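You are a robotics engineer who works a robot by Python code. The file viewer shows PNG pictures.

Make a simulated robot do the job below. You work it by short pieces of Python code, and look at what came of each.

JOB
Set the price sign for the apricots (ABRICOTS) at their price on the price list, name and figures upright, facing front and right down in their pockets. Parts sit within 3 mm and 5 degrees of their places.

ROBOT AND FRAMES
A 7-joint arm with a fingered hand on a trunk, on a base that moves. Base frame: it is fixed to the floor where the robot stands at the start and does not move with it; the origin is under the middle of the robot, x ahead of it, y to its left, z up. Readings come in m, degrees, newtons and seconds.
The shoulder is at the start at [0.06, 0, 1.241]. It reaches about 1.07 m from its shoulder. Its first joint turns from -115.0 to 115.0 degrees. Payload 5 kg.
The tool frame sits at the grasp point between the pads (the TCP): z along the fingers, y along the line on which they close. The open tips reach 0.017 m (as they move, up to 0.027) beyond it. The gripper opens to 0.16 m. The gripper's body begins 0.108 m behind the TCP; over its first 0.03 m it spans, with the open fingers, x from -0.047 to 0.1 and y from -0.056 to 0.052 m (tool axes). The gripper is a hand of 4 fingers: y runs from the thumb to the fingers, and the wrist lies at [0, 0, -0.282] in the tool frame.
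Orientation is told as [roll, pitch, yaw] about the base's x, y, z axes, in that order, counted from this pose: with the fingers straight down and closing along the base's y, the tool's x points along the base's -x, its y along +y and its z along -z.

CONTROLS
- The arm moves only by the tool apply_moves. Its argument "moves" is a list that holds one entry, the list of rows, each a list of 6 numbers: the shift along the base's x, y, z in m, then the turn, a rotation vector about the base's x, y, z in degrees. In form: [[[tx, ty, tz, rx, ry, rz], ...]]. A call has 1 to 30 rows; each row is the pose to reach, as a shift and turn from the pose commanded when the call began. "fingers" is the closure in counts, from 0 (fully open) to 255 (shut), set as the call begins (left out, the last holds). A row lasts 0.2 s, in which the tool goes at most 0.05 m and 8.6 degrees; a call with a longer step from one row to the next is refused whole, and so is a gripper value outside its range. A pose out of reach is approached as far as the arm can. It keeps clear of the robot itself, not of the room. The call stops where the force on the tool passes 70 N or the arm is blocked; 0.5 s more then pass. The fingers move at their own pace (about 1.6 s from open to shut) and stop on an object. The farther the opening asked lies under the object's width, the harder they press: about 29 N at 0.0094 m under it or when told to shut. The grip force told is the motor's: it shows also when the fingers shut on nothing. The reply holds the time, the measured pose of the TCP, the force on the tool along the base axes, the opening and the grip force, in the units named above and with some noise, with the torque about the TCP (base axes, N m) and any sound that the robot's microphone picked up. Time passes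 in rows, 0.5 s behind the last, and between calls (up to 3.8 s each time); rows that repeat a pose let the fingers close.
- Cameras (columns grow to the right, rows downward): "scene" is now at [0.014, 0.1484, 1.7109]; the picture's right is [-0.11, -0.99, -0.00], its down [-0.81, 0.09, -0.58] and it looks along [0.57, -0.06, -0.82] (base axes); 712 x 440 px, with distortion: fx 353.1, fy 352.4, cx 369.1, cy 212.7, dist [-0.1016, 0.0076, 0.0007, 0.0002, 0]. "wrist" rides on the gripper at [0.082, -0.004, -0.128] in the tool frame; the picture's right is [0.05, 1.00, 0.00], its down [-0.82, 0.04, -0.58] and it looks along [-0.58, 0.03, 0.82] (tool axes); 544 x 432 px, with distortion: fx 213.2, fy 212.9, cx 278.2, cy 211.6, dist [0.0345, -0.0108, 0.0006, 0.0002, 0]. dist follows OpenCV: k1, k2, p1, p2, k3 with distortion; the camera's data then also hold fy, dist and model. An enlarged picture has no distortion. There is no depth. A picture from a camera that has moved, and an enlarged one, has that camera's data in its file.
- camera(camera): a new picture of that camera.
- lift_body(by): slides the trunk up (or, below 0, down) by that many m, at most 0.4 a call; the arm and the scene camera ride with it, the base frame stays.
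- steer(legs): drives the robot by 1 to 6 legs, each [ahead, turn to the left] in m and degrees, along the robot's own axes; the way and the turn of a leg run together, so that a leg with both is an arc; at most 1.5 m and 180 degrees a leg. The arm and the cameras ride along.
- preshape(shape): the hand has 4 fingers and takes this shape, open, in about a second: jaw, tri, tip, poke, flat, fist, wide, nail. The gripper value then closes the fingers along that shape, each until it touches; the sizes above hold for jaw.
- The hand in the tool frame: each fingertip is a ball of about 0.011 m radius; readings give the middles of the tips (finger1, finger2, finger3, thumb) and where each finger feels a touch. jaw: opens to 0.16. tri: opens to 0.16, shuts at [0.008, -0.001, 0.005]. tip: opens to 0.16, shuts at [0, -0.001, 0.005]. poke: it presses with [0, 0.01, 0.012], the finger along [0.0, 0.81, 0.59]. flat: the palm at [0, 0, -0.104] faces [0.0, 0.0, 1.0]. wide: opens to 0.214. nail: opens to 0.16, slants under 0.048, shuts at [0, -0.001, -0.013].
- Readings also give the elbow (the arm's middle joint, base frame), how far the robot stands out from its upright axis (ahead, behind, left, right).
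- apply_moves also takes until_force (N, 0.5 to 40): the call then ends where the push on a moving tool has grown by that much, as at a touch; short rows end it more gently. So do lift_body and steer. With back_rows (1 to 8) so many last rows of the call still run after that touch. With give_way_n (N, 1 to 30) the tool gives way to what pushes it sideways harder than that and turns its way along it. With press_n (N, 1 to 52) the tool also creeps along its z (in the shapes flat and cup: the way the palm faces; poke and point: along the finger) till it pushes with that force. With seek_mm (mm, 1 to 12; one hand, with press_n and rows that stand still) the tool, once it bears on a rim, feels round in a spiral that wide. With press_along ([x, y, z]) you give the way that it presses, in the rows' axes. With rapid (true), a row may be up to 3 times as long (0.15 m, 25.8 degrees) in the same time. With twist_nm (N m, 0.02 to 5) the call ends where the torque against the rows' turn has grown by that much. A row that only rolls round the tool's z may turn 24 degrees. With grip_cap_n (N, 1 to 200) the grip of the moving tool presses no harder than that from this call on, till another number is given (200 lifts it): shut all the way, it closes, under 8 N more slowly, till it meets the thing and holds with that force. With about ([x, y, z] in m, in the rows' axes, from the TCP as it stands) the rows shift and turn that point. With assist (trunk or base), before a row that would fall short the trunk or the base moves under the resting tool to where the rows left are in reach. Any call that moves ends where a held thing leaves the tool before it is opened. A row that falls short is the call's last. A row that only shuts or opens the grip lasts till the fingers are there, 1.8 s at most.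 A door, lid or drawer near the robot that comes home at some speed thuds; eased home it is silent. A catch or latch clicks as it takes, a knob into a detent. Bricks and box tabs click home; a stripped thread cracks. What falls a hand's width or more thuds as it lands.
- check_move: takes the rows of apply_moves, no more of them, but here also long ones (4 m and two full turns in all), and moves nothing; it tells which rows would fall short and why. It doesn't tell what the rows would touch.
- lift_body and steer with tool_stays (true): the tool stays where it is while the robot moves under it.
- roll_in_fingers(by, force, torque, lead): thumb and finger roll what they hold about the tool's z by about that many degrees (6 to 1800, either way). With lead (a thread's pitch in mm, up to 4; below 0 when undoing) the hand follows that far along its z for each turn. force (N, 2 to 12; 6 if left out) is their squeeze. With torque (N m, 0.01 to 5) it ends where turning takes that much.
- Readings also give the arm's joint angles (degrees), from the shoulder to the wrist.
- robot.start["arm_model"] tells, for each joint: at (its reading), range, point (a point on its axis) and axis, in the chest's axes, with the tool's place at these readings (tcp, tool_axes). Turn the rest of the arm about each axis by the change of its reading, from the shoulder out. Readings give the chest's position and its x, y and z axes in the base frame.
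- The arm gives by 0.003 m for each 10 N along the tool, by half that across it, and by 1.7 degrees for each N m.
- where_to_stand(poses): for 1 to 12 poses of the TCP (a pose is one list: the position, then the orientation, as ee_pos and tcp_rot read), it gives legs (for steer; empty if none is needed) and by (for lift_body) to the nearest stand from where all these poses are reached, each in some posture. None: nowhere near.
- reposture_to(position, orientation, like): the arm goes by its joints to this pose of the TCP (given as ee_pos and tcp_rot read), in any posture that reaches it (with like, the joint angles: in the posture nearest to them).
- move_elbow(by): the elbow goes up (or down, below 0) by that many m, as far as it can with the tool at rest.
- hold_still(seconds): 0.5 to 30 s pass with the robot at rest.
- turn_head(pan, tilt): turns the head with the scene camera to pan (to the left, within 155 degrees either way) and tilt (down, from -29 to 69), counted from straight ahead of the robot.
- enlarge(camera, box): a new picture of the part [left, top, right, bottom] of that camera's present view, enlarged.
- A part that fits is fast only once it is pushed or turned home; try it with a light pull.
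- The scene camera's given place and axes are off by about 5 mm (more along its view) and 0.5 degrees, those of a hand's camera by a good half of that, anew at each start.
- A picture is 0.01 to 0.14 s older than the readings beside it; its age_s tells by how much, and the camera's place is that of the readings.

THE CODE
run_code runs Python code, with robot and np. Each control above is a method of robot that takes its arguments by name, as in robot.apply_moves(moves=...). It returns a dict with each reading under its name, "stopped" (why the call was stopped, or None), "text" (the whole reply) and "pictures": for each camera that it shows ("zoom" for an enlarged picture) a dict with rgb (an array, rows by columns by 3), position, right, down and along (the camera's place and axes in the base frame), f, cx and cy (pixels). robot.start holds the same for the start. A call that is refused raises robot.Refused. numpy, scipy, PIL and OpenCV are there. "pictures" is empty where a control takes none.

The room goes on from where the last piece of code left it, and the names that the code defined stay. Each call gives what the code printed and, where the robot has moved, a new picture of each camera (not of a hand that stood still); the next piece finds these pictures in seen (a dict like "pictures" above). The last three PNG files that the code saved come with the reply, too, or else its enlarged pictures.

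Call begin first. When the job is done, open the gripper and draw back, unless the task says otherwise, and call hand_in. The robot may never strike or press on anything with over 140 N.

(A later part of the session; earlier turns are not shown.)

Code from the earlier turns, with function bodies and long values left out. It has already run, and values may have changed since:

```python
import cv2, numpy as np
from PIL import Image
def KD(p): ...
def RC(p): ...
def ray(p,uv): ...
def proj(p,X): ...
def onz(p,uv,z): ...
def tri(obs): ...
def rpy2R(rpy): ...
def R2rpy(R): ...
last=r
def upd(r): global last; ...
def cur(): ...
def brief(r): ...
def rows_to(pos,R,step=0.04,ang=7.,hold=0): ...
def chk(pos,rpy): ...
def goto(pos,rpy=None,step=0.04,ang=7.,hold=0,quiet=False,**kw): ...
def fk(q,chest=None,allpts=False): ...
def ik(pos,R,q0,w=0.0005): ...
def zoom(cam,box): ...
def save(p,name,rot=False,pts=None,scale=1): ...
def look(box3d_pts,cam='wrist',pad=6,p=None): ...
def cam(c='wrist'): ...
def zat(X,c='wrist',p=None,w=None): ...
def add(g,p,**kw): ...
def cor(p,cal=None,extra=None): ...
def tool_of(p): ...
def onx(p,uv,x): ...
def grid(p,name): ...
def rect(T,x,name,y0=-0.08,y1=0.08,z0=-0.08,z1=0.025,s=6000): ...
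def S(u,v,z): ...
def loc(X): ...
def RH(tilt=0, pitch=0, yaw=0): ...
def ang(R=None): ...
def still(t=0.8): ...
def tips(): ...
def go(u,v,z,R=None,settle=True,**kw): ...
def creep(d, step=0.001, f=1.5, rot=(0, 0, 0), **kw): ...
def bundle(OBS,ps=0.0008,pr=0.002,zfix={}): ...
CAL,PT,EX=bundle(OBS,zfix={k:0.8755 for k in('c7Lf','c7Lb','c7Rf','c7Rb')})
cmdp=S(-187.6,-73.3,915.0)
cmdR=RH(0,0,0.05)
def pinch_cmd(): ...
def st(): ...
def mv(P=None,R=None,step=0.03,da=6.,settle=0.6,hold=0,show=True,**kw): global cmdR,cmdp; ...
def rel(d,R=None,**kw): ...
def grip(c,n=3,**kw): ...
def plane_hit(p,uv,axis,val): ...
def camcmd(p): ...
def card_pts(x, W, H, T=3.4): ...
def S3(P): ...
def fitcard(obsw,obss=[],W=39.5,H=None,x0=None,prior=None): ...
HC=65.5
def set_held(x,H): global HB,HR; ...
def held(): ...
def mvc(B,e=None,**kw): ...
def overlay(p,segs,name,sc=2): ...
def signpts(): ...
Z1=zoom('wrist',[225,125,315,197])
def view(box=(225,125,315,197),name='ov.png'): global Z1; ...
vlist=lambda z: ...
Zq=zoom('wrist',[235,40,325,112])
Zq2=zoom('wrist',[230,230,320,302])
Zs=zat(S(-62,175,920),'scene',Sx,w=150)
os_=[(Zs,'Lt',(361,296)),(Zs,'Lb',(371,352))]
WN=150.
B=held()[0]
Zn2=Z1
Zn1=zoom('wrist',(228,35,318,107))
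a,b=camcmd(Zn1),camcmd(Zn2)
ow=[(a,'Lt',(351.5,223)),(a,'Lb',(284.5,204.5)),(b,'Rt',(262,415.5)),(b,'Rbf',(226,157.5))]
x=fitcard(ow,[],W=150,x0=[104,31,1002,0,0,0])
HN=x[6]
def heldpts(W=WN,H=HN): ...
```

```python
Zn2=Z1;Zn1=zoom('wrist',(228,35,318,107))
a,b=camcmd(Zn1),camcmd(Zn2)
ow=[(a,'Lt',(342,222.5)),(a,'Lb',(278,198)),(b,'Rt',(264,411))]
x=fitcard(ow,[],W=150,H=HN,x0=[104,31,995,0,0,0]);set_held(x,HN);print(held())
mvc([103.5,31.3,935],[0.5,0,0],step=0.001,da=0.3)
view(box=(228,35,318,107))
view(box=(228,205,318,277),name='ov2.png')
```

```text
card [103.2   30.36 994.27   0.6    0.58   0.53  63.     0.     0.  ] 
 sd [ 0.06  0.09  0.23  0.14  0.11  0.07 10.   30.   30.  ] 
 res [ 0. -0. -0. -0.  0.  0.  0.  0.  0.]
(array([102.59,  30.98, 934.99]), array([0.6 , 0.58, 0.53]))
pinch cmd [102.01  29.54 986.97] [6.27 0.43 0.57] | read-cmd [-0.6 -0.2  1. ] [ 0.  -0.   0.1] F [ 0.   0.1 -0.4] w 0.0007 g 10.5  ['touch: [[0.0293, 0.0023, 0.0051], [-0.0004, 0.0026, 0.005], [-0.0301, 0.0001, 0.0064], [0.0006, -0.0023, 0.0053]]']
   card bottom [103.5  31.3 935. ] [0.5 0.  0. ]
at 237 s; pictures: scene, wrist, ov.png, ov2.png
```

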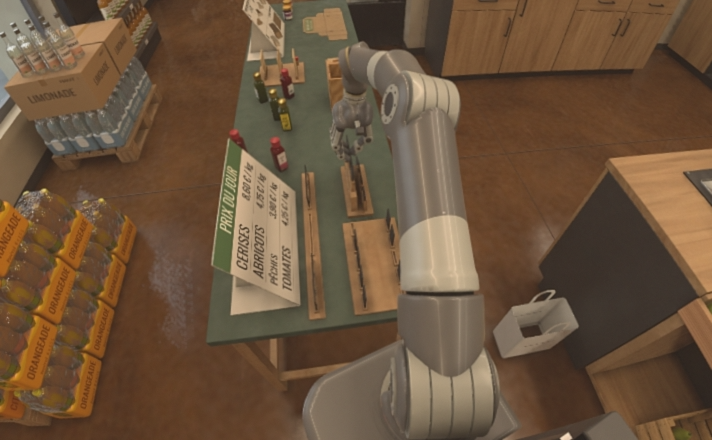

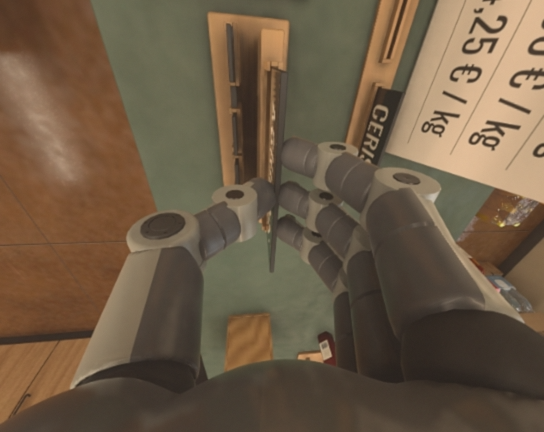

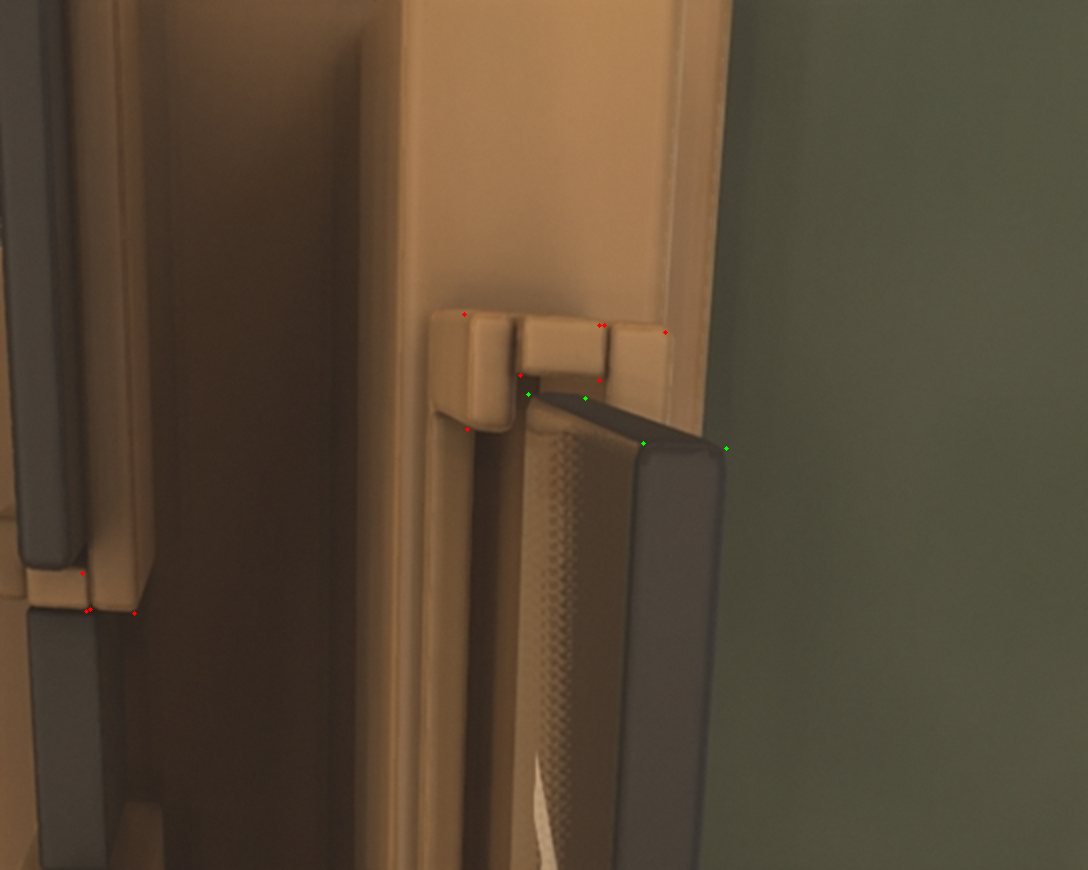

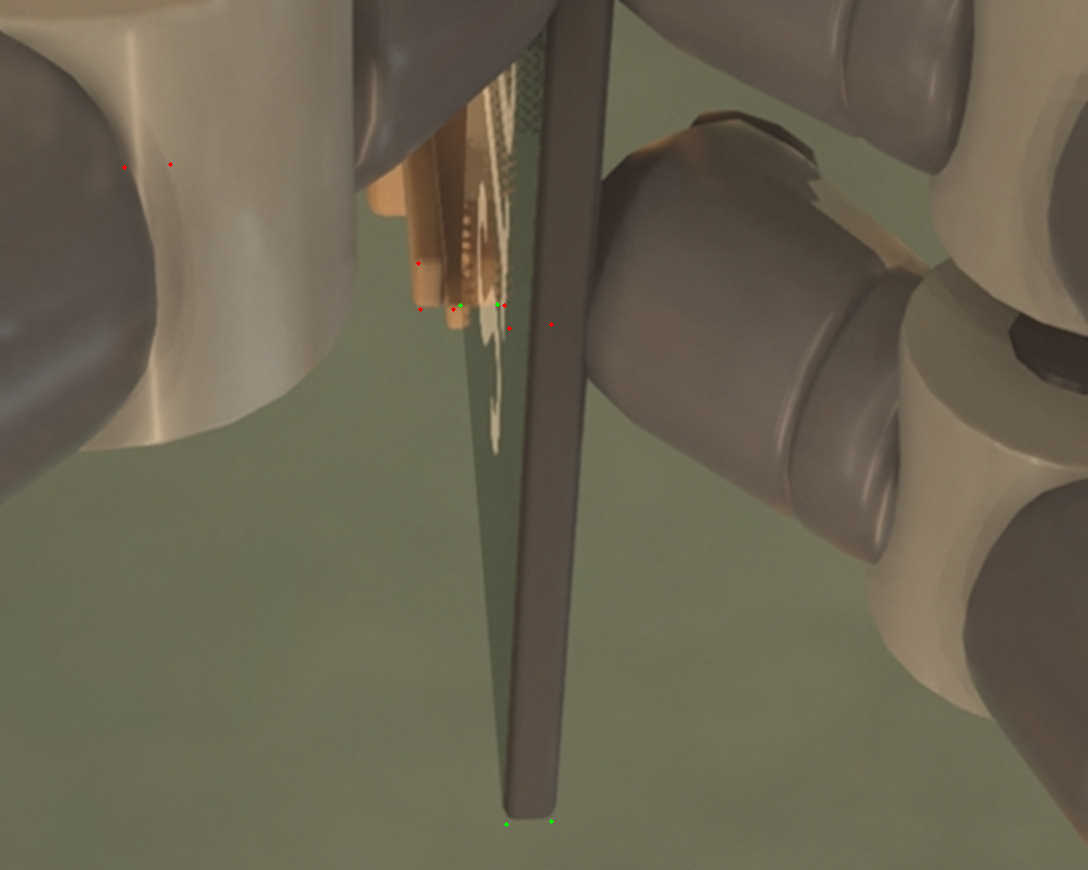

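```python
mvc([103.5,31.3,934.5],[0.5,-0.1,-0.45],step=0.001,da=0.3)
mvc([103.5,31.3,931.5],step=0.0006,until_force=1.8)
view(box=(228,35,318,107))
view(box=(228,205,318,277),name='ov2.png')
```

```text
pinch cmd [101.9   29.56 986.47] [6.26 0.33 0.12] | read-cmd [2.  0.  0.7] [-0.1  0.1  0.2] F [ 0.1  0.3 -0.4] w 0.0007 g 9.7  ['touch: [[0.0298, 0.0015, 0.0044], [-0.0004, 0.0026, 0.0059], [-0.0294, 0.0011, 0.0052], [0.0002, -0.0025, 0.0052]]']
   card bottom [103.5  31.3 934.5] [ 0.5  -0.1  -0.45]
STOP: stopped in row 2: the force on the tool changed by as much as was asked; the commanded pose now lies on the row's line, as far along as the tool got F [-1.2  1.   1.3]
pinch cmd [101.9   29.56 985.59] [6.26 0.33 0.12] | read-cmd [0.2 1.3 0. ] [-0.1  0.1  0.2] F [-1.1  0.2  0.7] w 0.0 g 10.0  ['touch: [[0.0299, 0.0019, 0.0048], [-0.0003, 0.0017, 0.0051], [-0.0297, 0.0009, 0.0064], [0.0003, -0.0019, 0.0054]]']
   card bottom [103.5   31.3  933.62] [ 0.5  -0.1  -0.45]
at 239 s; pictures: scene, wrist, ov.png, ov2.png
```

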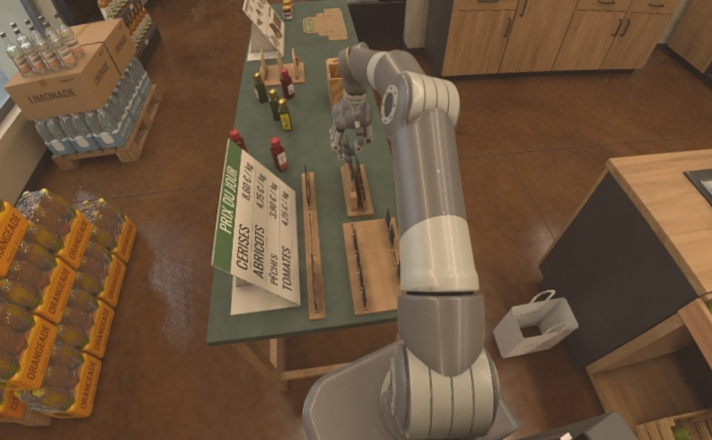

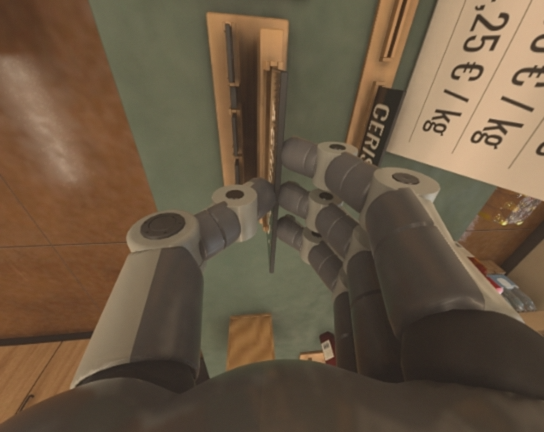

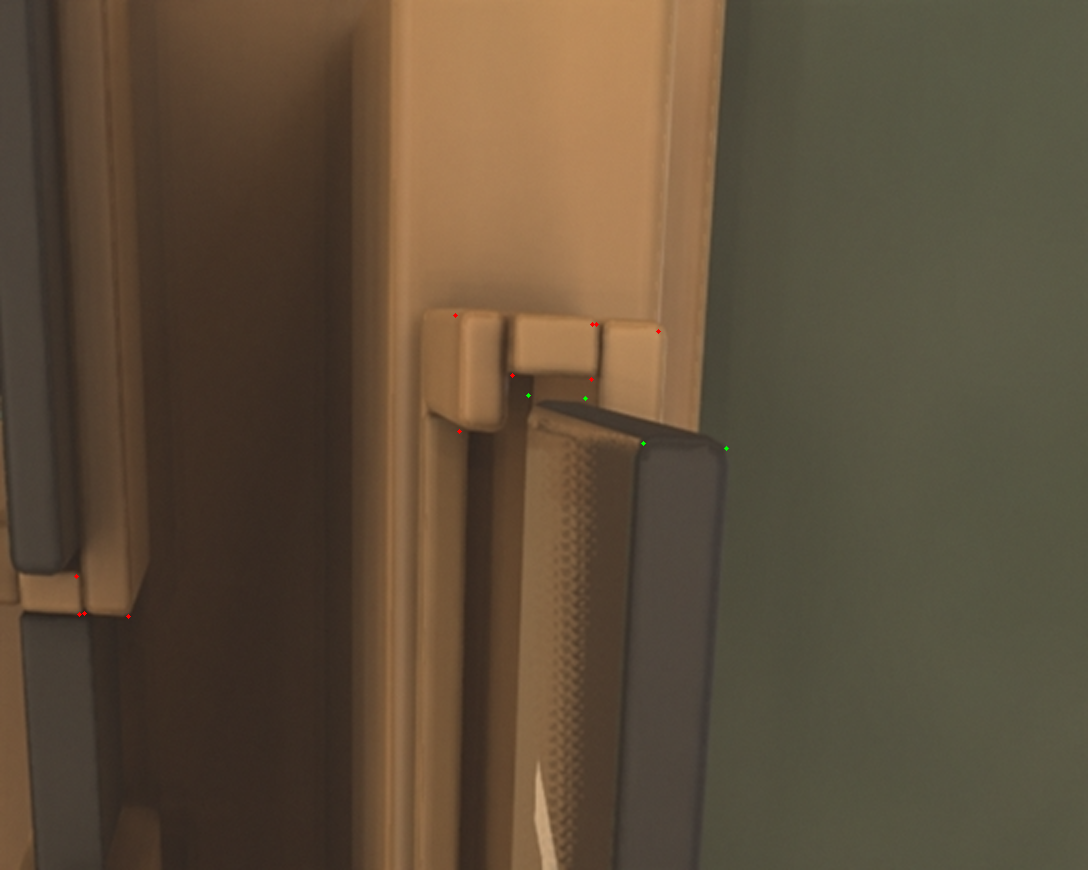

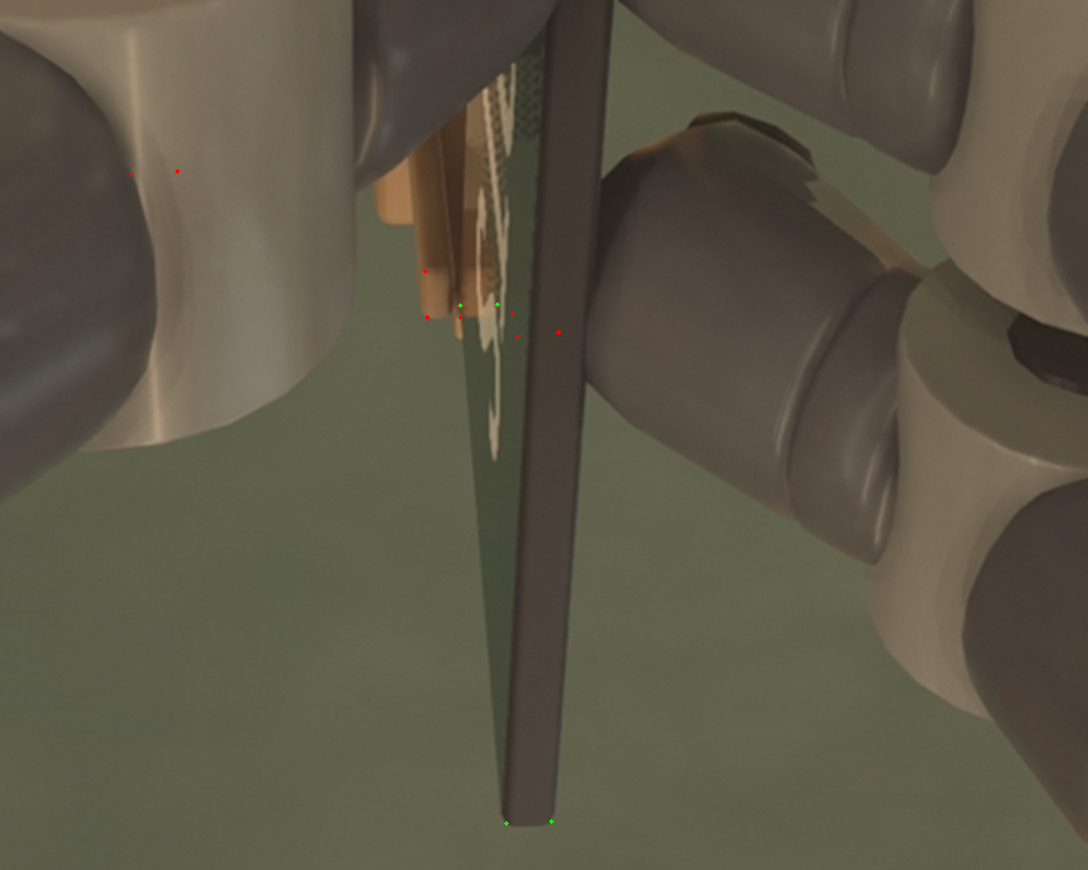

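```python
mvc([103.4,31.3,935.5],step=0.001,settle=0.3)
mvc([102.7,31.3,935.2],step=0.001)
view(box=(228,35,318,107))
view(box=(228,205,318,277),name='ov2.png')
```

```text
Traceback (most recent call last):
  File "code68", line 2, in <module>
    mvc([103.4,31.3,935.5],step=0.001,settle=0.3)
    ~~~^^^^^^^^^^^^^^^^^^^^^^^^^^^^^^^^^^^^^^^^^^
  File "code35", line 11, in mvc
    r=mv(loc(p+R@PC),R,**kw);print('   card bottom',*held());return r
  File "code29", line 34, in mv
    if settle: still(settle)
               ~~~~~^^^^^^^^
  File "code24", line 13, in still
    def still(t=0.8): return upd(robot.hold_still(seconds=t))
                                 ~~~~~~~~~~~~~~~~^^^^^^^^^^^
Refused: 0.3 is not a number from 0.5 to 30
at 240 s; pictures: scene, wrist
```

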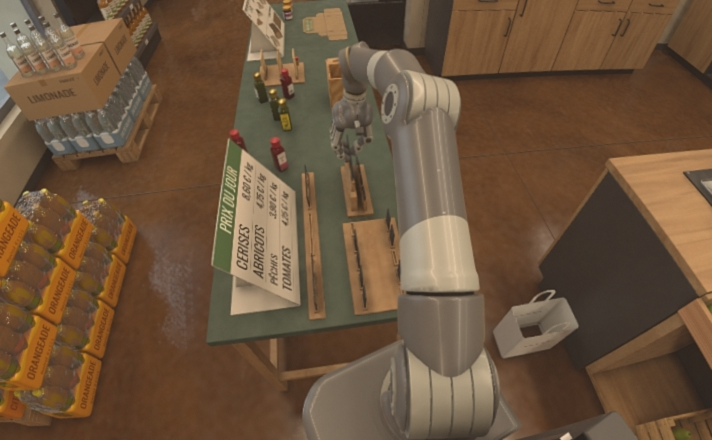

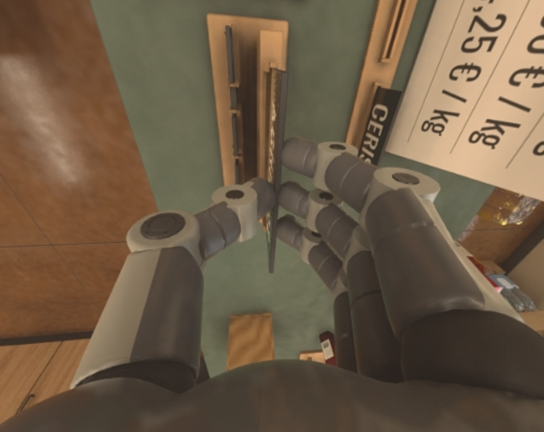

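```python
print(held())
mvc([102.8,31.3,935.2],step=0.001)
view(box=(228,35,318,107))
view(box=(228,205,318,277),name='ov2.png')
```

```text
(array([103.4,  31.3, 935.5]), array([ 0.5 , -0.1 , -0.45]))
pinch cmd [101.2   29.56 987.17] [6.26 0.33 0.12] | read-cmd [0.5 0.2 0.8] [-0.1  0.1  0.2] F [-0.4 -0.1 -0.2] w 0.0 g 10.1  ['touch: [[0.0296, 0.0019, 0.0046], [-0.0011, 0.0016, 0.0049], [-0.0299, 0.001, 0.0066], [0.0003, -0.0022, 0.006]]']
   card bottom [102.8  31.3 935.2] [ 0.5  -0.1  -0.45]
at 241 s; pictures: scene, wrist, ov.png, ov2.png
```

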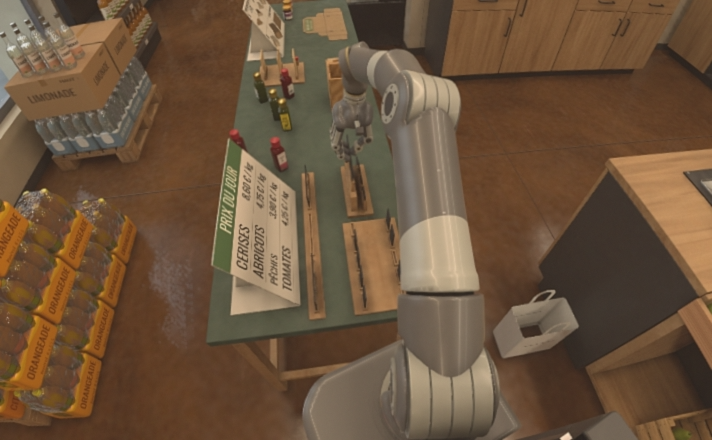

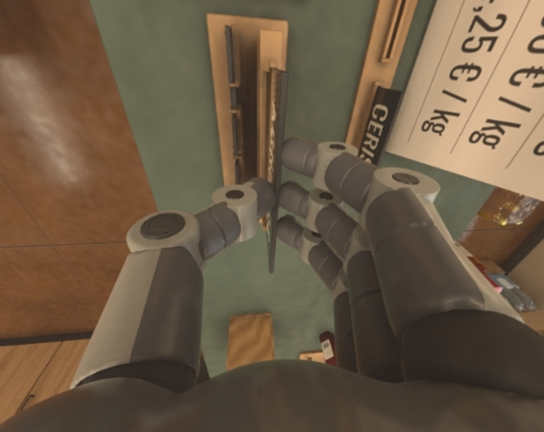

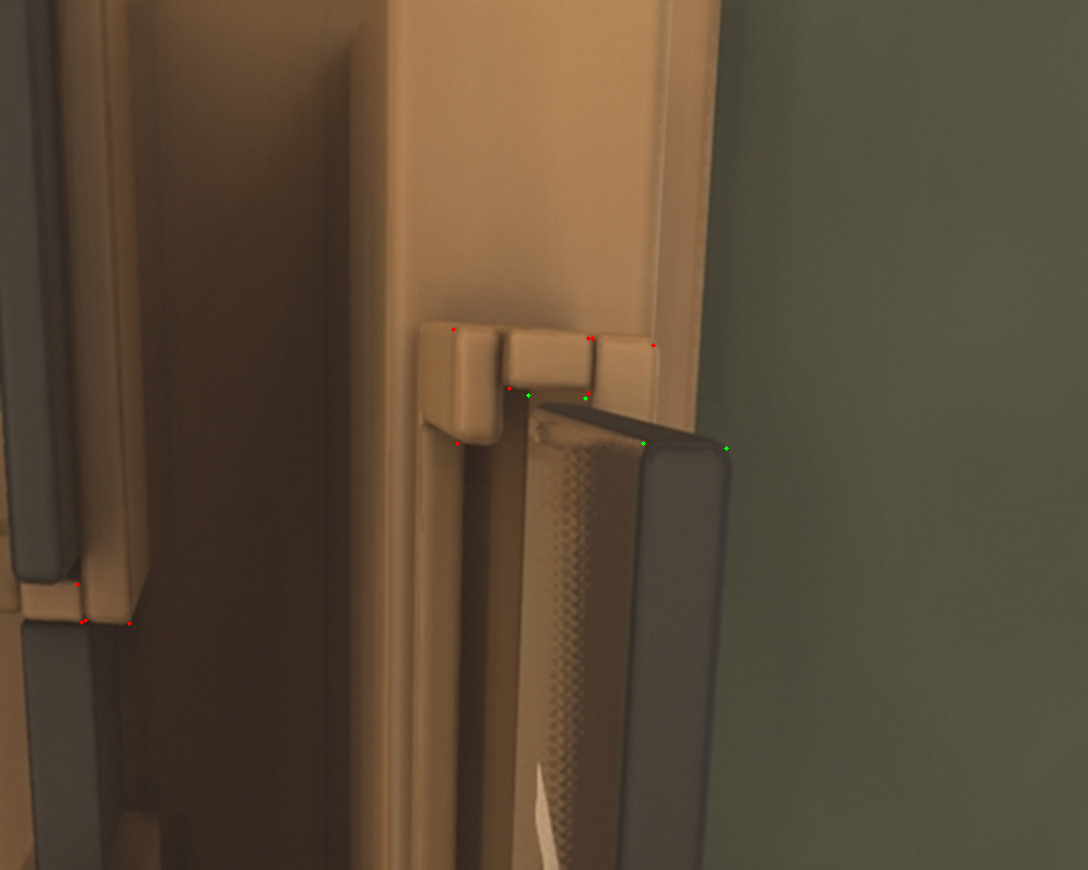

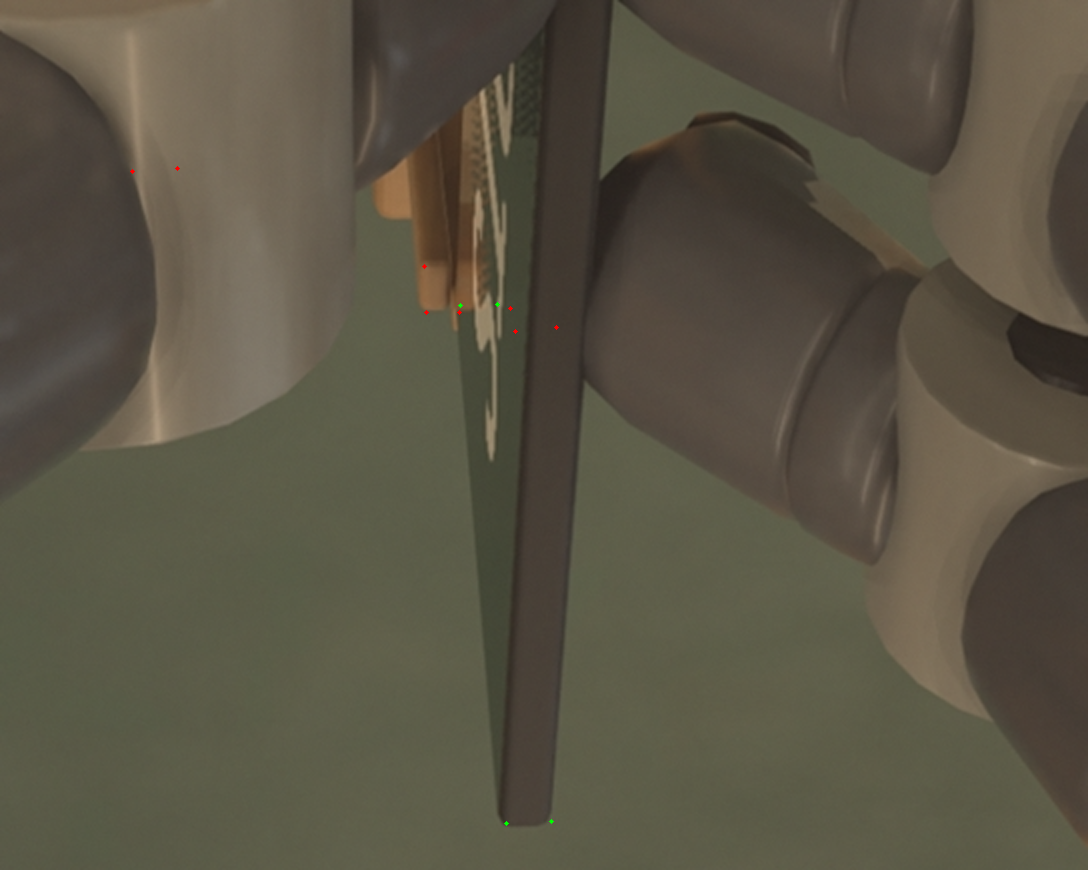

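```python
mvc([102.7,31.2,934.6],[0.5,-0.1,-0.15],step=0.001,da=0.3,settle=0)
mvc([102.7,31.2,930.5],step=0.0006,until_force=1.8)
view(box=(228,35,318,107))
view(box=(228,205,318,277),name='ov2.png')
```

```text
pinch cmd [101.11  29.45 986.57] [6.26 0.33 0.42] | read-cmd [-0.6 -0.3  0.5] [-0.1  0.1 -0.1] F [-0.2  0.2 -0.1] w 0.0 g 10.0  ['touch: [[0.0296, 0.0021, 0.0057], [-0.0004, 0.0019, 0.0044], [-0.0298, 0.0006, 0.0061], [0.0, -0.002, 0.0047]]']
   card bottom [102.7  31.2 934.6] [ 0.5  -0.1  -0.15]
pinch cmd [101.11  29.45 982.47] [6.26 0.33 0.42] | read-cmd [-0.4  0.5  0.9] [0.  0.1 0.4] F [-0.2  0.  -0.1] w 0.0 g 10.2  ['touch: [[0.0309, 0.0015, 0.0051], [0.0002, 0.0022, 0.0045], [-0.0305, 0.0006, 0.0058], [-0.0004, -0.0016, 0.0054]]']
   card bottom [102.7  31.2 930.5] [ 0.5  -0.1  -0.15]
at 244 s; pictures: scene, wrist, ov.png, ov2.png
```

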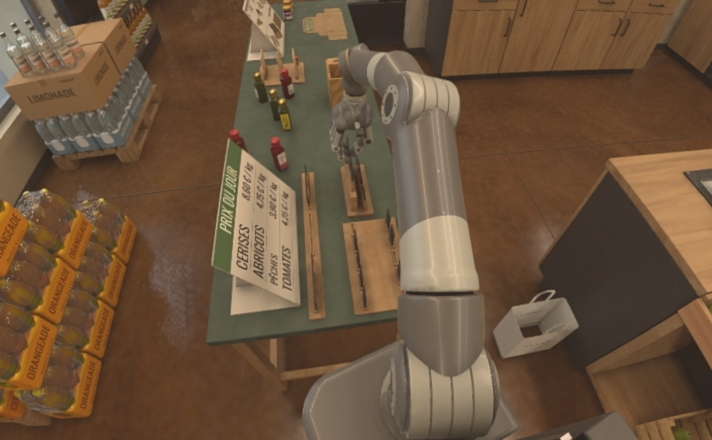

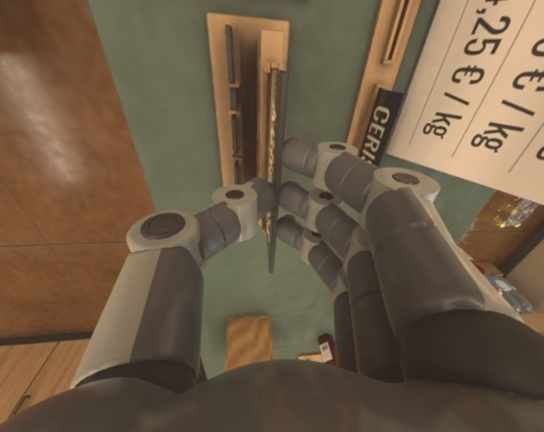

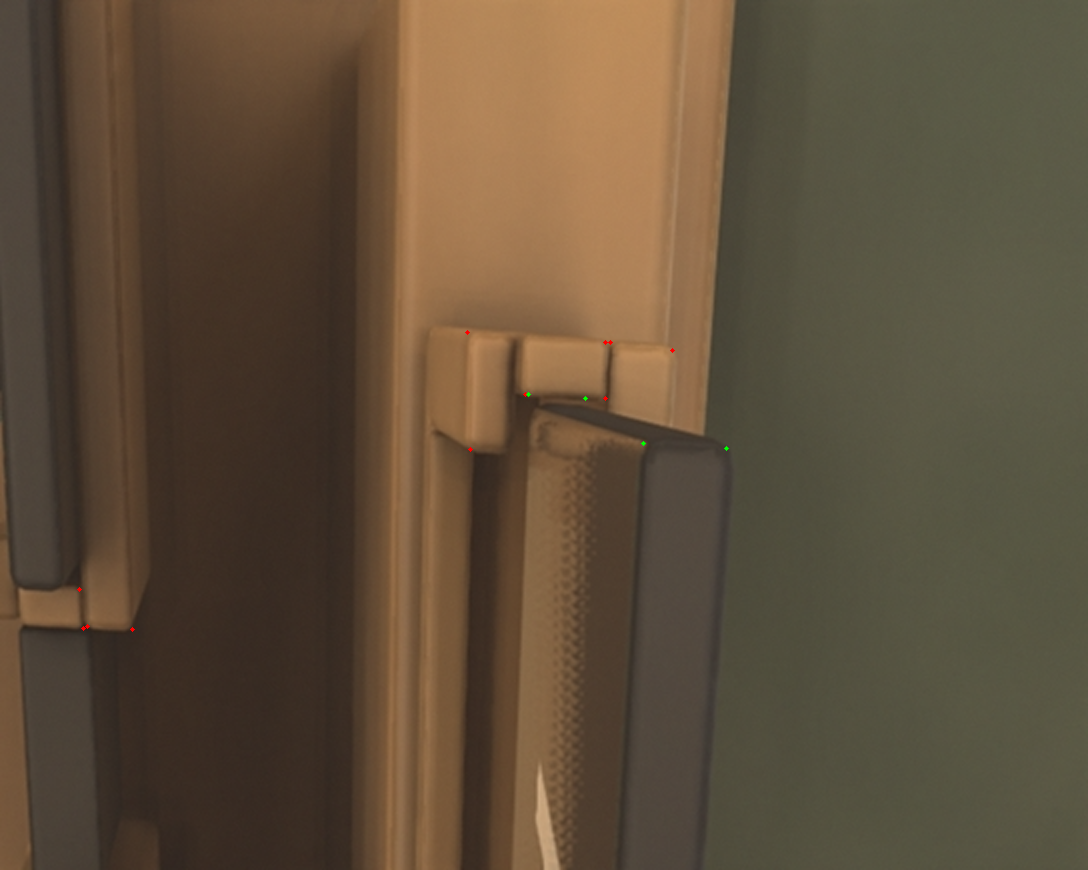

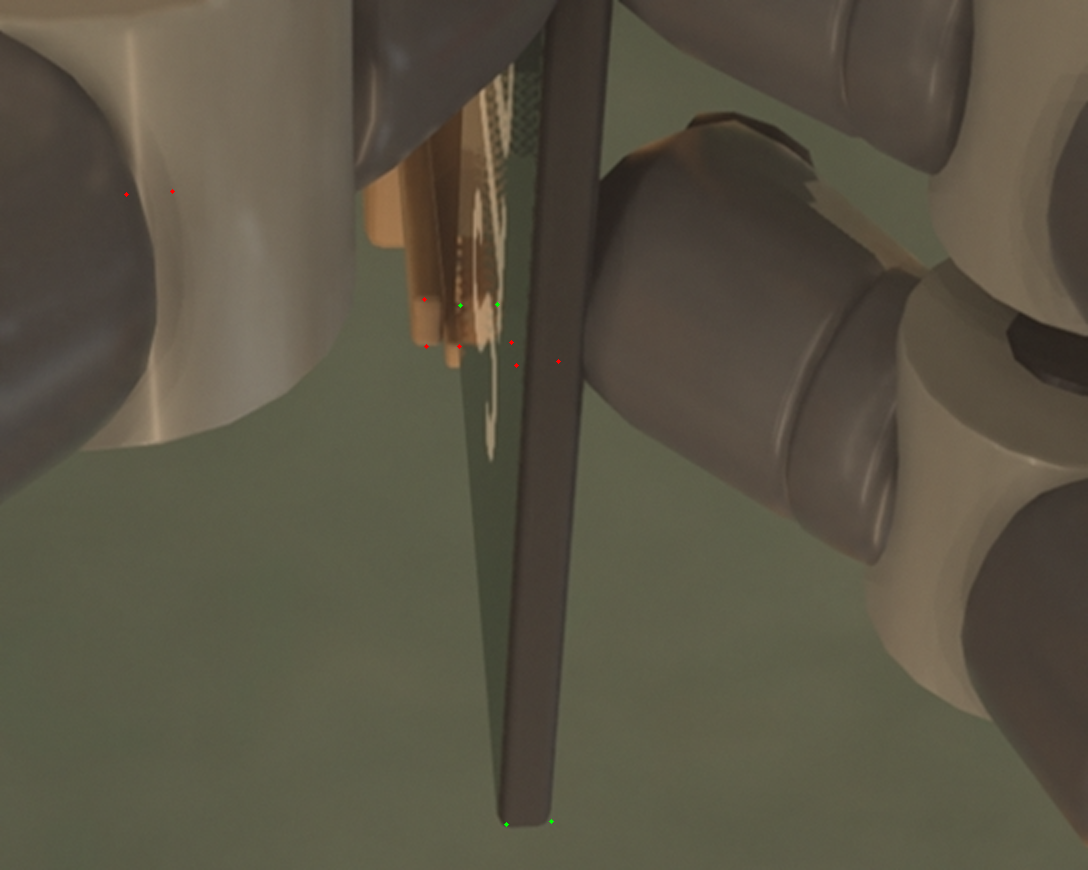

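```python
mvc([102.9,31.2,922],step=0.001,until_force=2)
if not last['stopped']: mvc([102.9,31.2,902],[0.2,0,-0.15],step=0.0015,until_force=2.2)
view(box=(228,35,318,107))
Sx=cam('scene');Zs=zat(S(100,30,920),'scene',Sx);save(Zs,'zs.png')
```

```text
pinch cmd [101.31  29.45 973.97] [6.26 0.33 0.42] | read-cmd [0.  0.5 0.5] [0.  0.1 0.4] F [ 0.3  0.3 -0.6] w 0.0 g 9.1  ['touch: [[0.0307, 0.0025, 0.0052], [-0.0006, 0.0025, 0.0058], [-0.0292, 0.0003, 0.0062], [0.0004, -0.0026, 0.0043]]']
   card bottom [102.9  31.2 922. ] [ 0.5  -0.1  -0.15]
pinch cmd [101.4   29.72 953.98] [5.97 0.43 0.41] | read-cmd [ 0.3 -0.  -0.6] [ 0.3 -0.   0.4] F [-0.  -0.2 -0.4] w 0.0 g 10.4  ['touch: [[0.0301, 0.0028, 0.0045], [0.0007, 0.0021, 0.0053], [-0.0299, 0.0009, 0.005], [-0.0002, -0.0019, 0.0052]]']
   card bottom [102.9  31.2 902. ] [ 0.2   0.   -0.15]
at 250 s; pictures: scene, wrist, ov.png, zs.png
```

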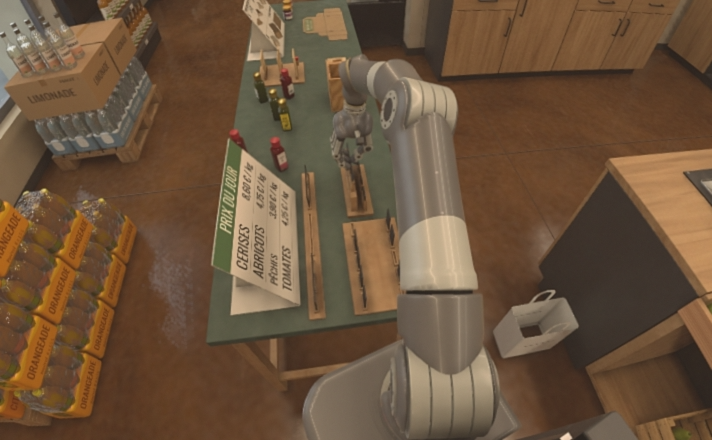

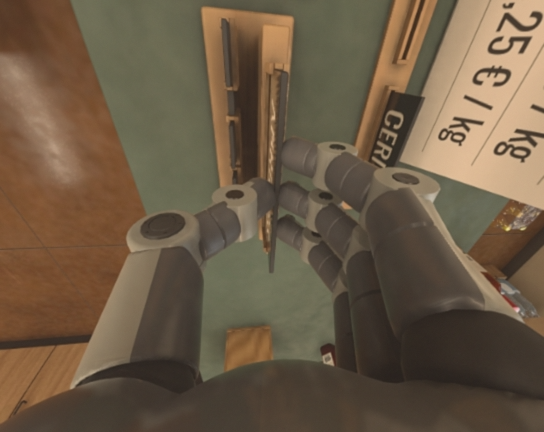

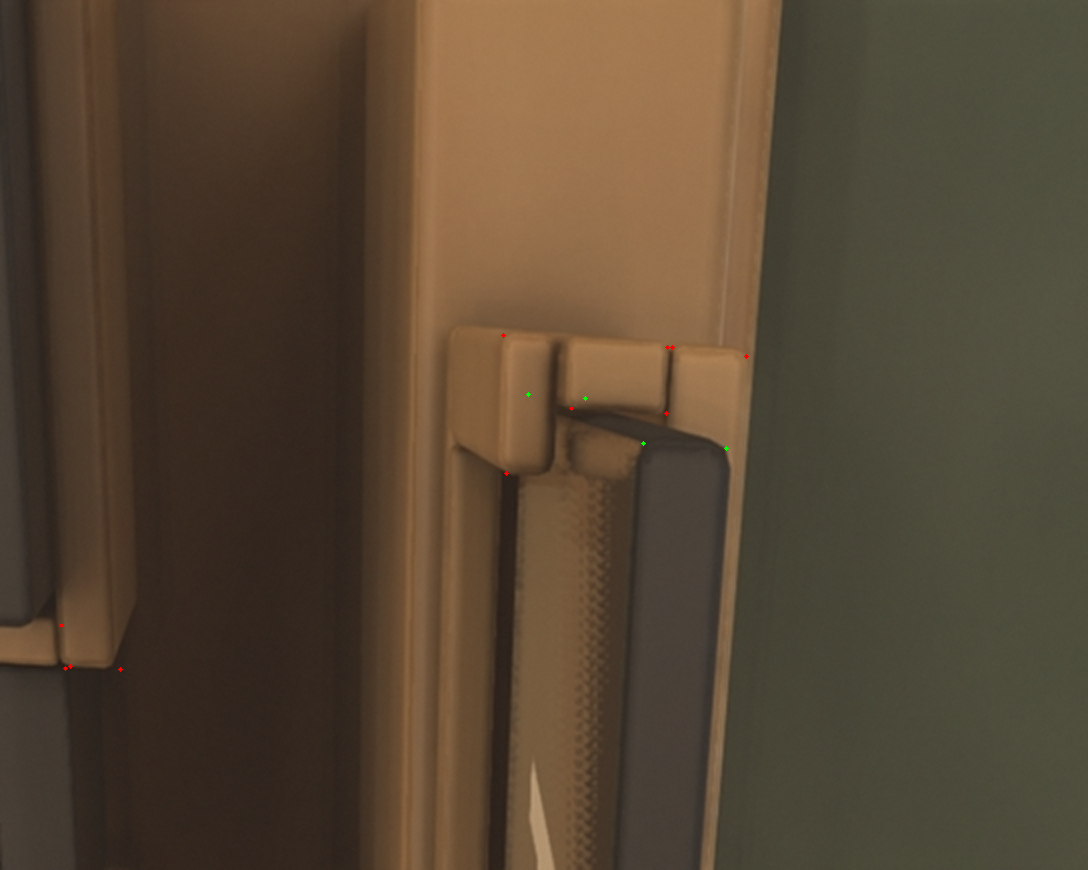

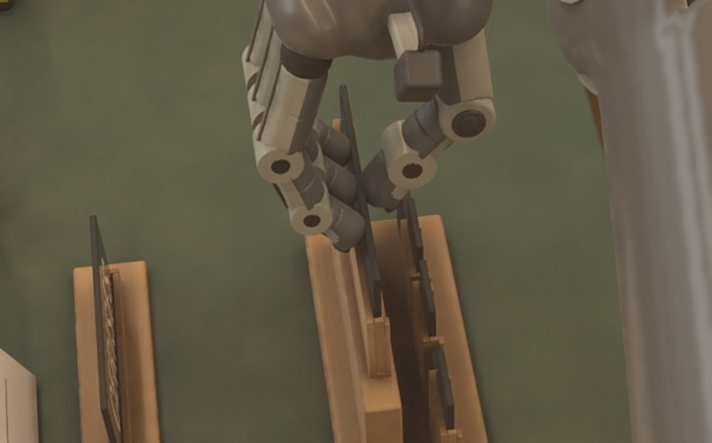

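```python
mvc([103.0,31.4,890],step=0.0007,until_force=2)
print(tips())
view(box=(228,35,318,107))
```

```text
STOP: stopped in row 14: the force on the tool changed by as much as was asked; the commanded pose now lies on the row's line, as far along as the tool got F [ 0.2 -0.4  1.3]
pinch cmd [101.46  29.84 947.  ] [5.97 0.43 0.41] | read-cmd [ 0.4 -0.6 -0. ] [ 0.3 -0.   0.3] F [ 0.  -0.1  0.6] w 0.0 g 10.8  ['touch: [[0.0299, 0.0015, 0.0048], [-0.0004, 0.0029, 0.0062], [-0.0299, 0.0009, 0.006], [-0.0008, -0.0018, 0.0049]]']
   card bottom [102.95  31.32 895.02] [ 0.2   0.   -0.15]
[[ 71.32  41.   948.44]
 [102.12  40.7  947.04]
 [131.61  41.26 946.86]
 [102.78  19.38 947.  ]]
at 254 s; pictures: scene, wrist, ov.png
```

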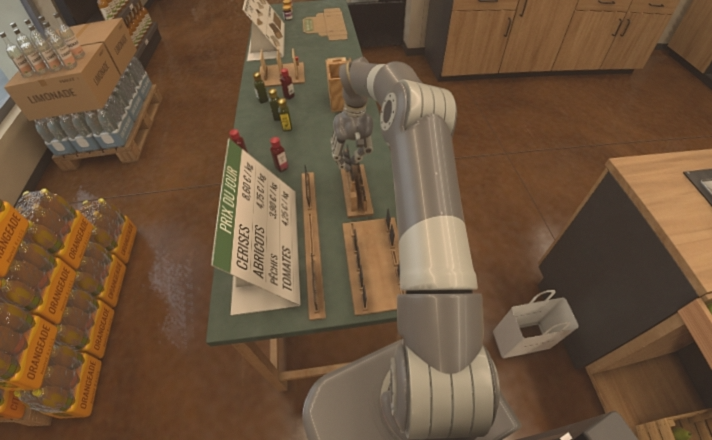

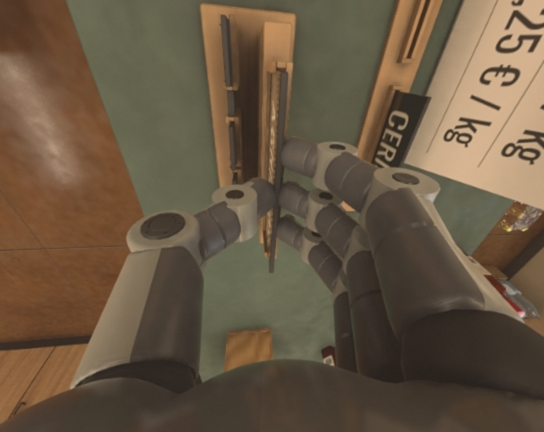

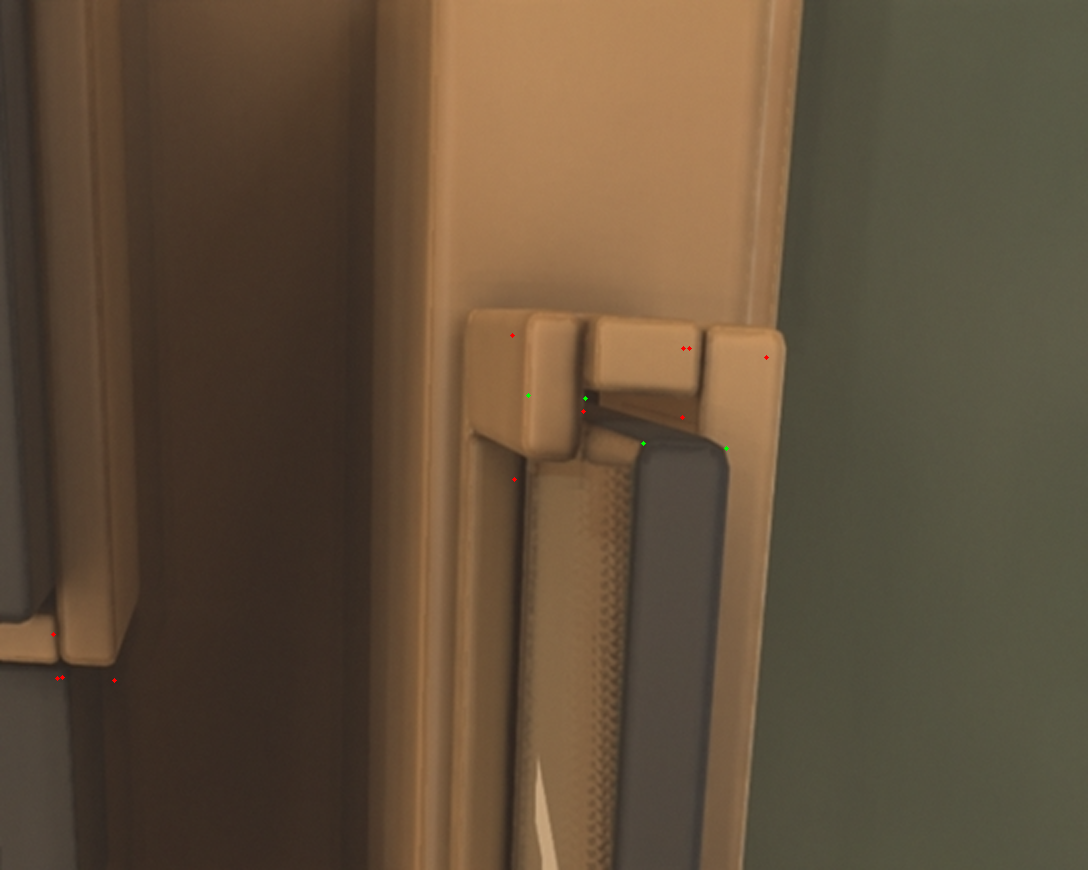

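```python
grip(228,n=4)
rel([0,0,25],step=0.005,until_force=3)
rel([0,0,45],step=0.015)
mv([80,-110,1020],RH(0,0,0))
grip(0,n=8,grip_cap_n=200)
mv([45,-150,985],RH(0,0,55))
print(last['joint angles'])
Wf=cam();Zfr=look(S3([[-10,-30,805],[225,-30,805],[20,30,960],[190,30,960]]),p=Wf);save(Zfr,'front.png',rot=True,scale=2)
Zfr_c=camcmd(Zfr)
```

```text
pinch cmd [101.46  29.84 947.  ] [5.97 0.43 0.41] | read-cmd [ 0.1 -0.2 -1.1] [ 0.3 -0.   0.4] F [-0.1  0.1  0.2] w 0.0166 g 0.0  []
[[0.0299, 0.0191, 0.0062], [0.0003, 0.0185, 0.0077], [-0.0299, 0.019, 0.007], [0.0007, -0.0209, 0.0039]]
pinch cmd [101.46  29.84 972.  ] [5.97 0.43 0.41] | read-cmd [ 0.7 -1.1  0.6] [ 0.3 -0.   0.4] F [ 0.1 -0.2 -0.4] w 0.0166 g 0.0  []
pinch cmd [ 101.46   29.84 1017.  ] [5.97 0.43 0.41] | read-cmd [-1.2 -2.2 -0.6] [ 0.3 -0.   0.4] F [ 0.2 -0.2  0.1] w 0.0166 g 0.0  []
pinch cmd [  80. -110. 1020.] [-0.  0.  0.] | read-cmd [ 1.1  0.7 -0.8] [0.1 0.3 0.3] F [ 0.1  0.1 -0.4] w 0.0166 g 0.0  []
pinch cmd [  80. -110. 1020.] [-0.  0.  0.] | read-cmd [ 1.1  0.8 -0.8] [0.1 0.3 0.3] F [0.1 0.1 0.2] w 0.1595 g 0.0  []
[[0.0297, 0.0917, 0.0059], [0.0, 0.0917, 0.0069], [-0.0304, 0.0901, 0.006], [-0.0001, -0.0918, 0.0044]]
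pinch cmd [  45. -150.  985.] [ 0.  0. 55.] | read-cmd [0.6 0.  0.4] [0.  0.3 0.4] F [-0.4 -0.5 -0.1] w 0.1595 g 0.1  []
[42.1, 54.8, 25.5, 69.6, -44.0, 71.4, -163.6]
at 268 s; pictures: scene, wrist, front.png
```

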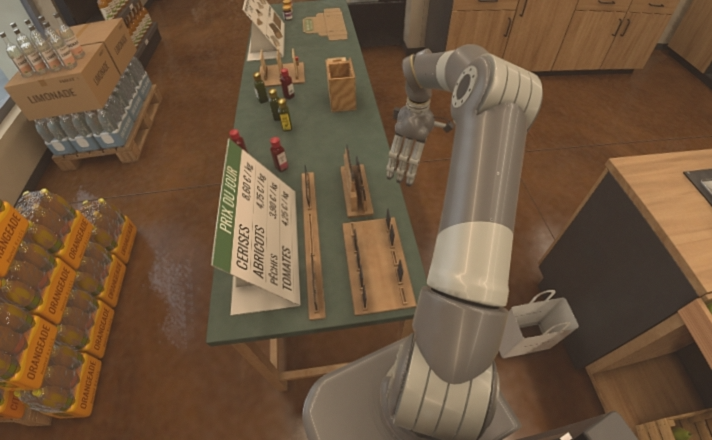

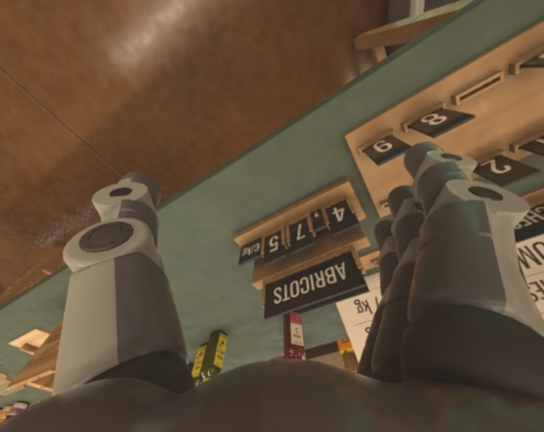

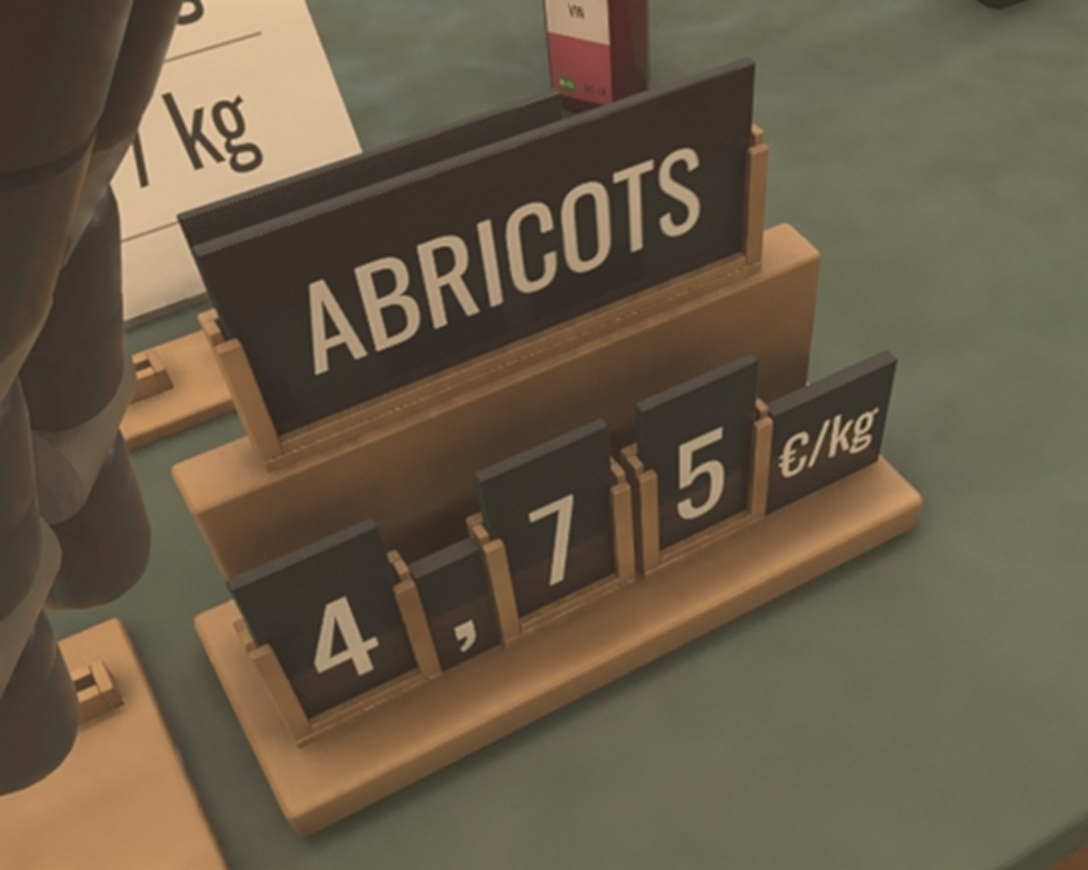

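```python
H_,W_=Zfr['rgb'].shape[:2]
un=lambda x,y:((2*W_-1-x)/2-0.25,(2*H_-1-y)/2-0.25)
for n,xy,v in [('4L',(231,590),-4.4),('4R',(377,527),-4.4),('7L',(479,481),-4.4),('7R',(606,425),-4.4),('5L',(638,410),-4.4),('5R',(757,361),-4.4),('d1 lip top',(252,655),-8),('d1 foot',(300,745),-8),('d1 sill top',(311,720),-8),('nameL',(197,256),29.8),('nameR',(753,66),29.8),('name lip top',(218,350),26.2),('name foot',(269,472),26.2)]:
    print(n,plane_hit(Zfr_c,un(*xy),1,v))
mv([-40,-220,1100],RH(0,0,16))
Sx=cam('scene');ZL=zoom('scene',[205,135,310,310])
im=Image.fromarray(ZL['rgb']).rotate(-90,expand=True);im.save('list.png')
Sx2=zoom('scene',[200,60,440,340]);save(Sx2,'all.png')
```

```text
4L [  3.21  -4.4  889.49]
4R [ 42.04  -4.4  889.34]
7L [ 71.24  -4.4  889.93]
7R [109.95  -4.4  890.24]
5L [120.18  -4.4  890.65]
5R [160.    -4.4  889.68]
d1 lip top [  0.65  -8.   867.99]
d1 foot [  1.12  -8.   822.27]
d1 sill top [  6.88  -8.   831.04]
nameL [ 28.72  29.8  954.92]
nameR [177.84  29.8  955.06]
name lip top [ 24.95  26.2  932.75]
name foot [ 25.34  26.2  891.84]
pinch cmd [ -40. -220. 1100.] [ 0.  0. 16.] | read-cmd [ 0.4 -0.   1.1] [0.2 0.1 0.2] F [-0.1 -0.3  0.1] w 0.1595 g 0.0  []
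at 270 s; pictures: scene, wrist, list.png, all.png
```

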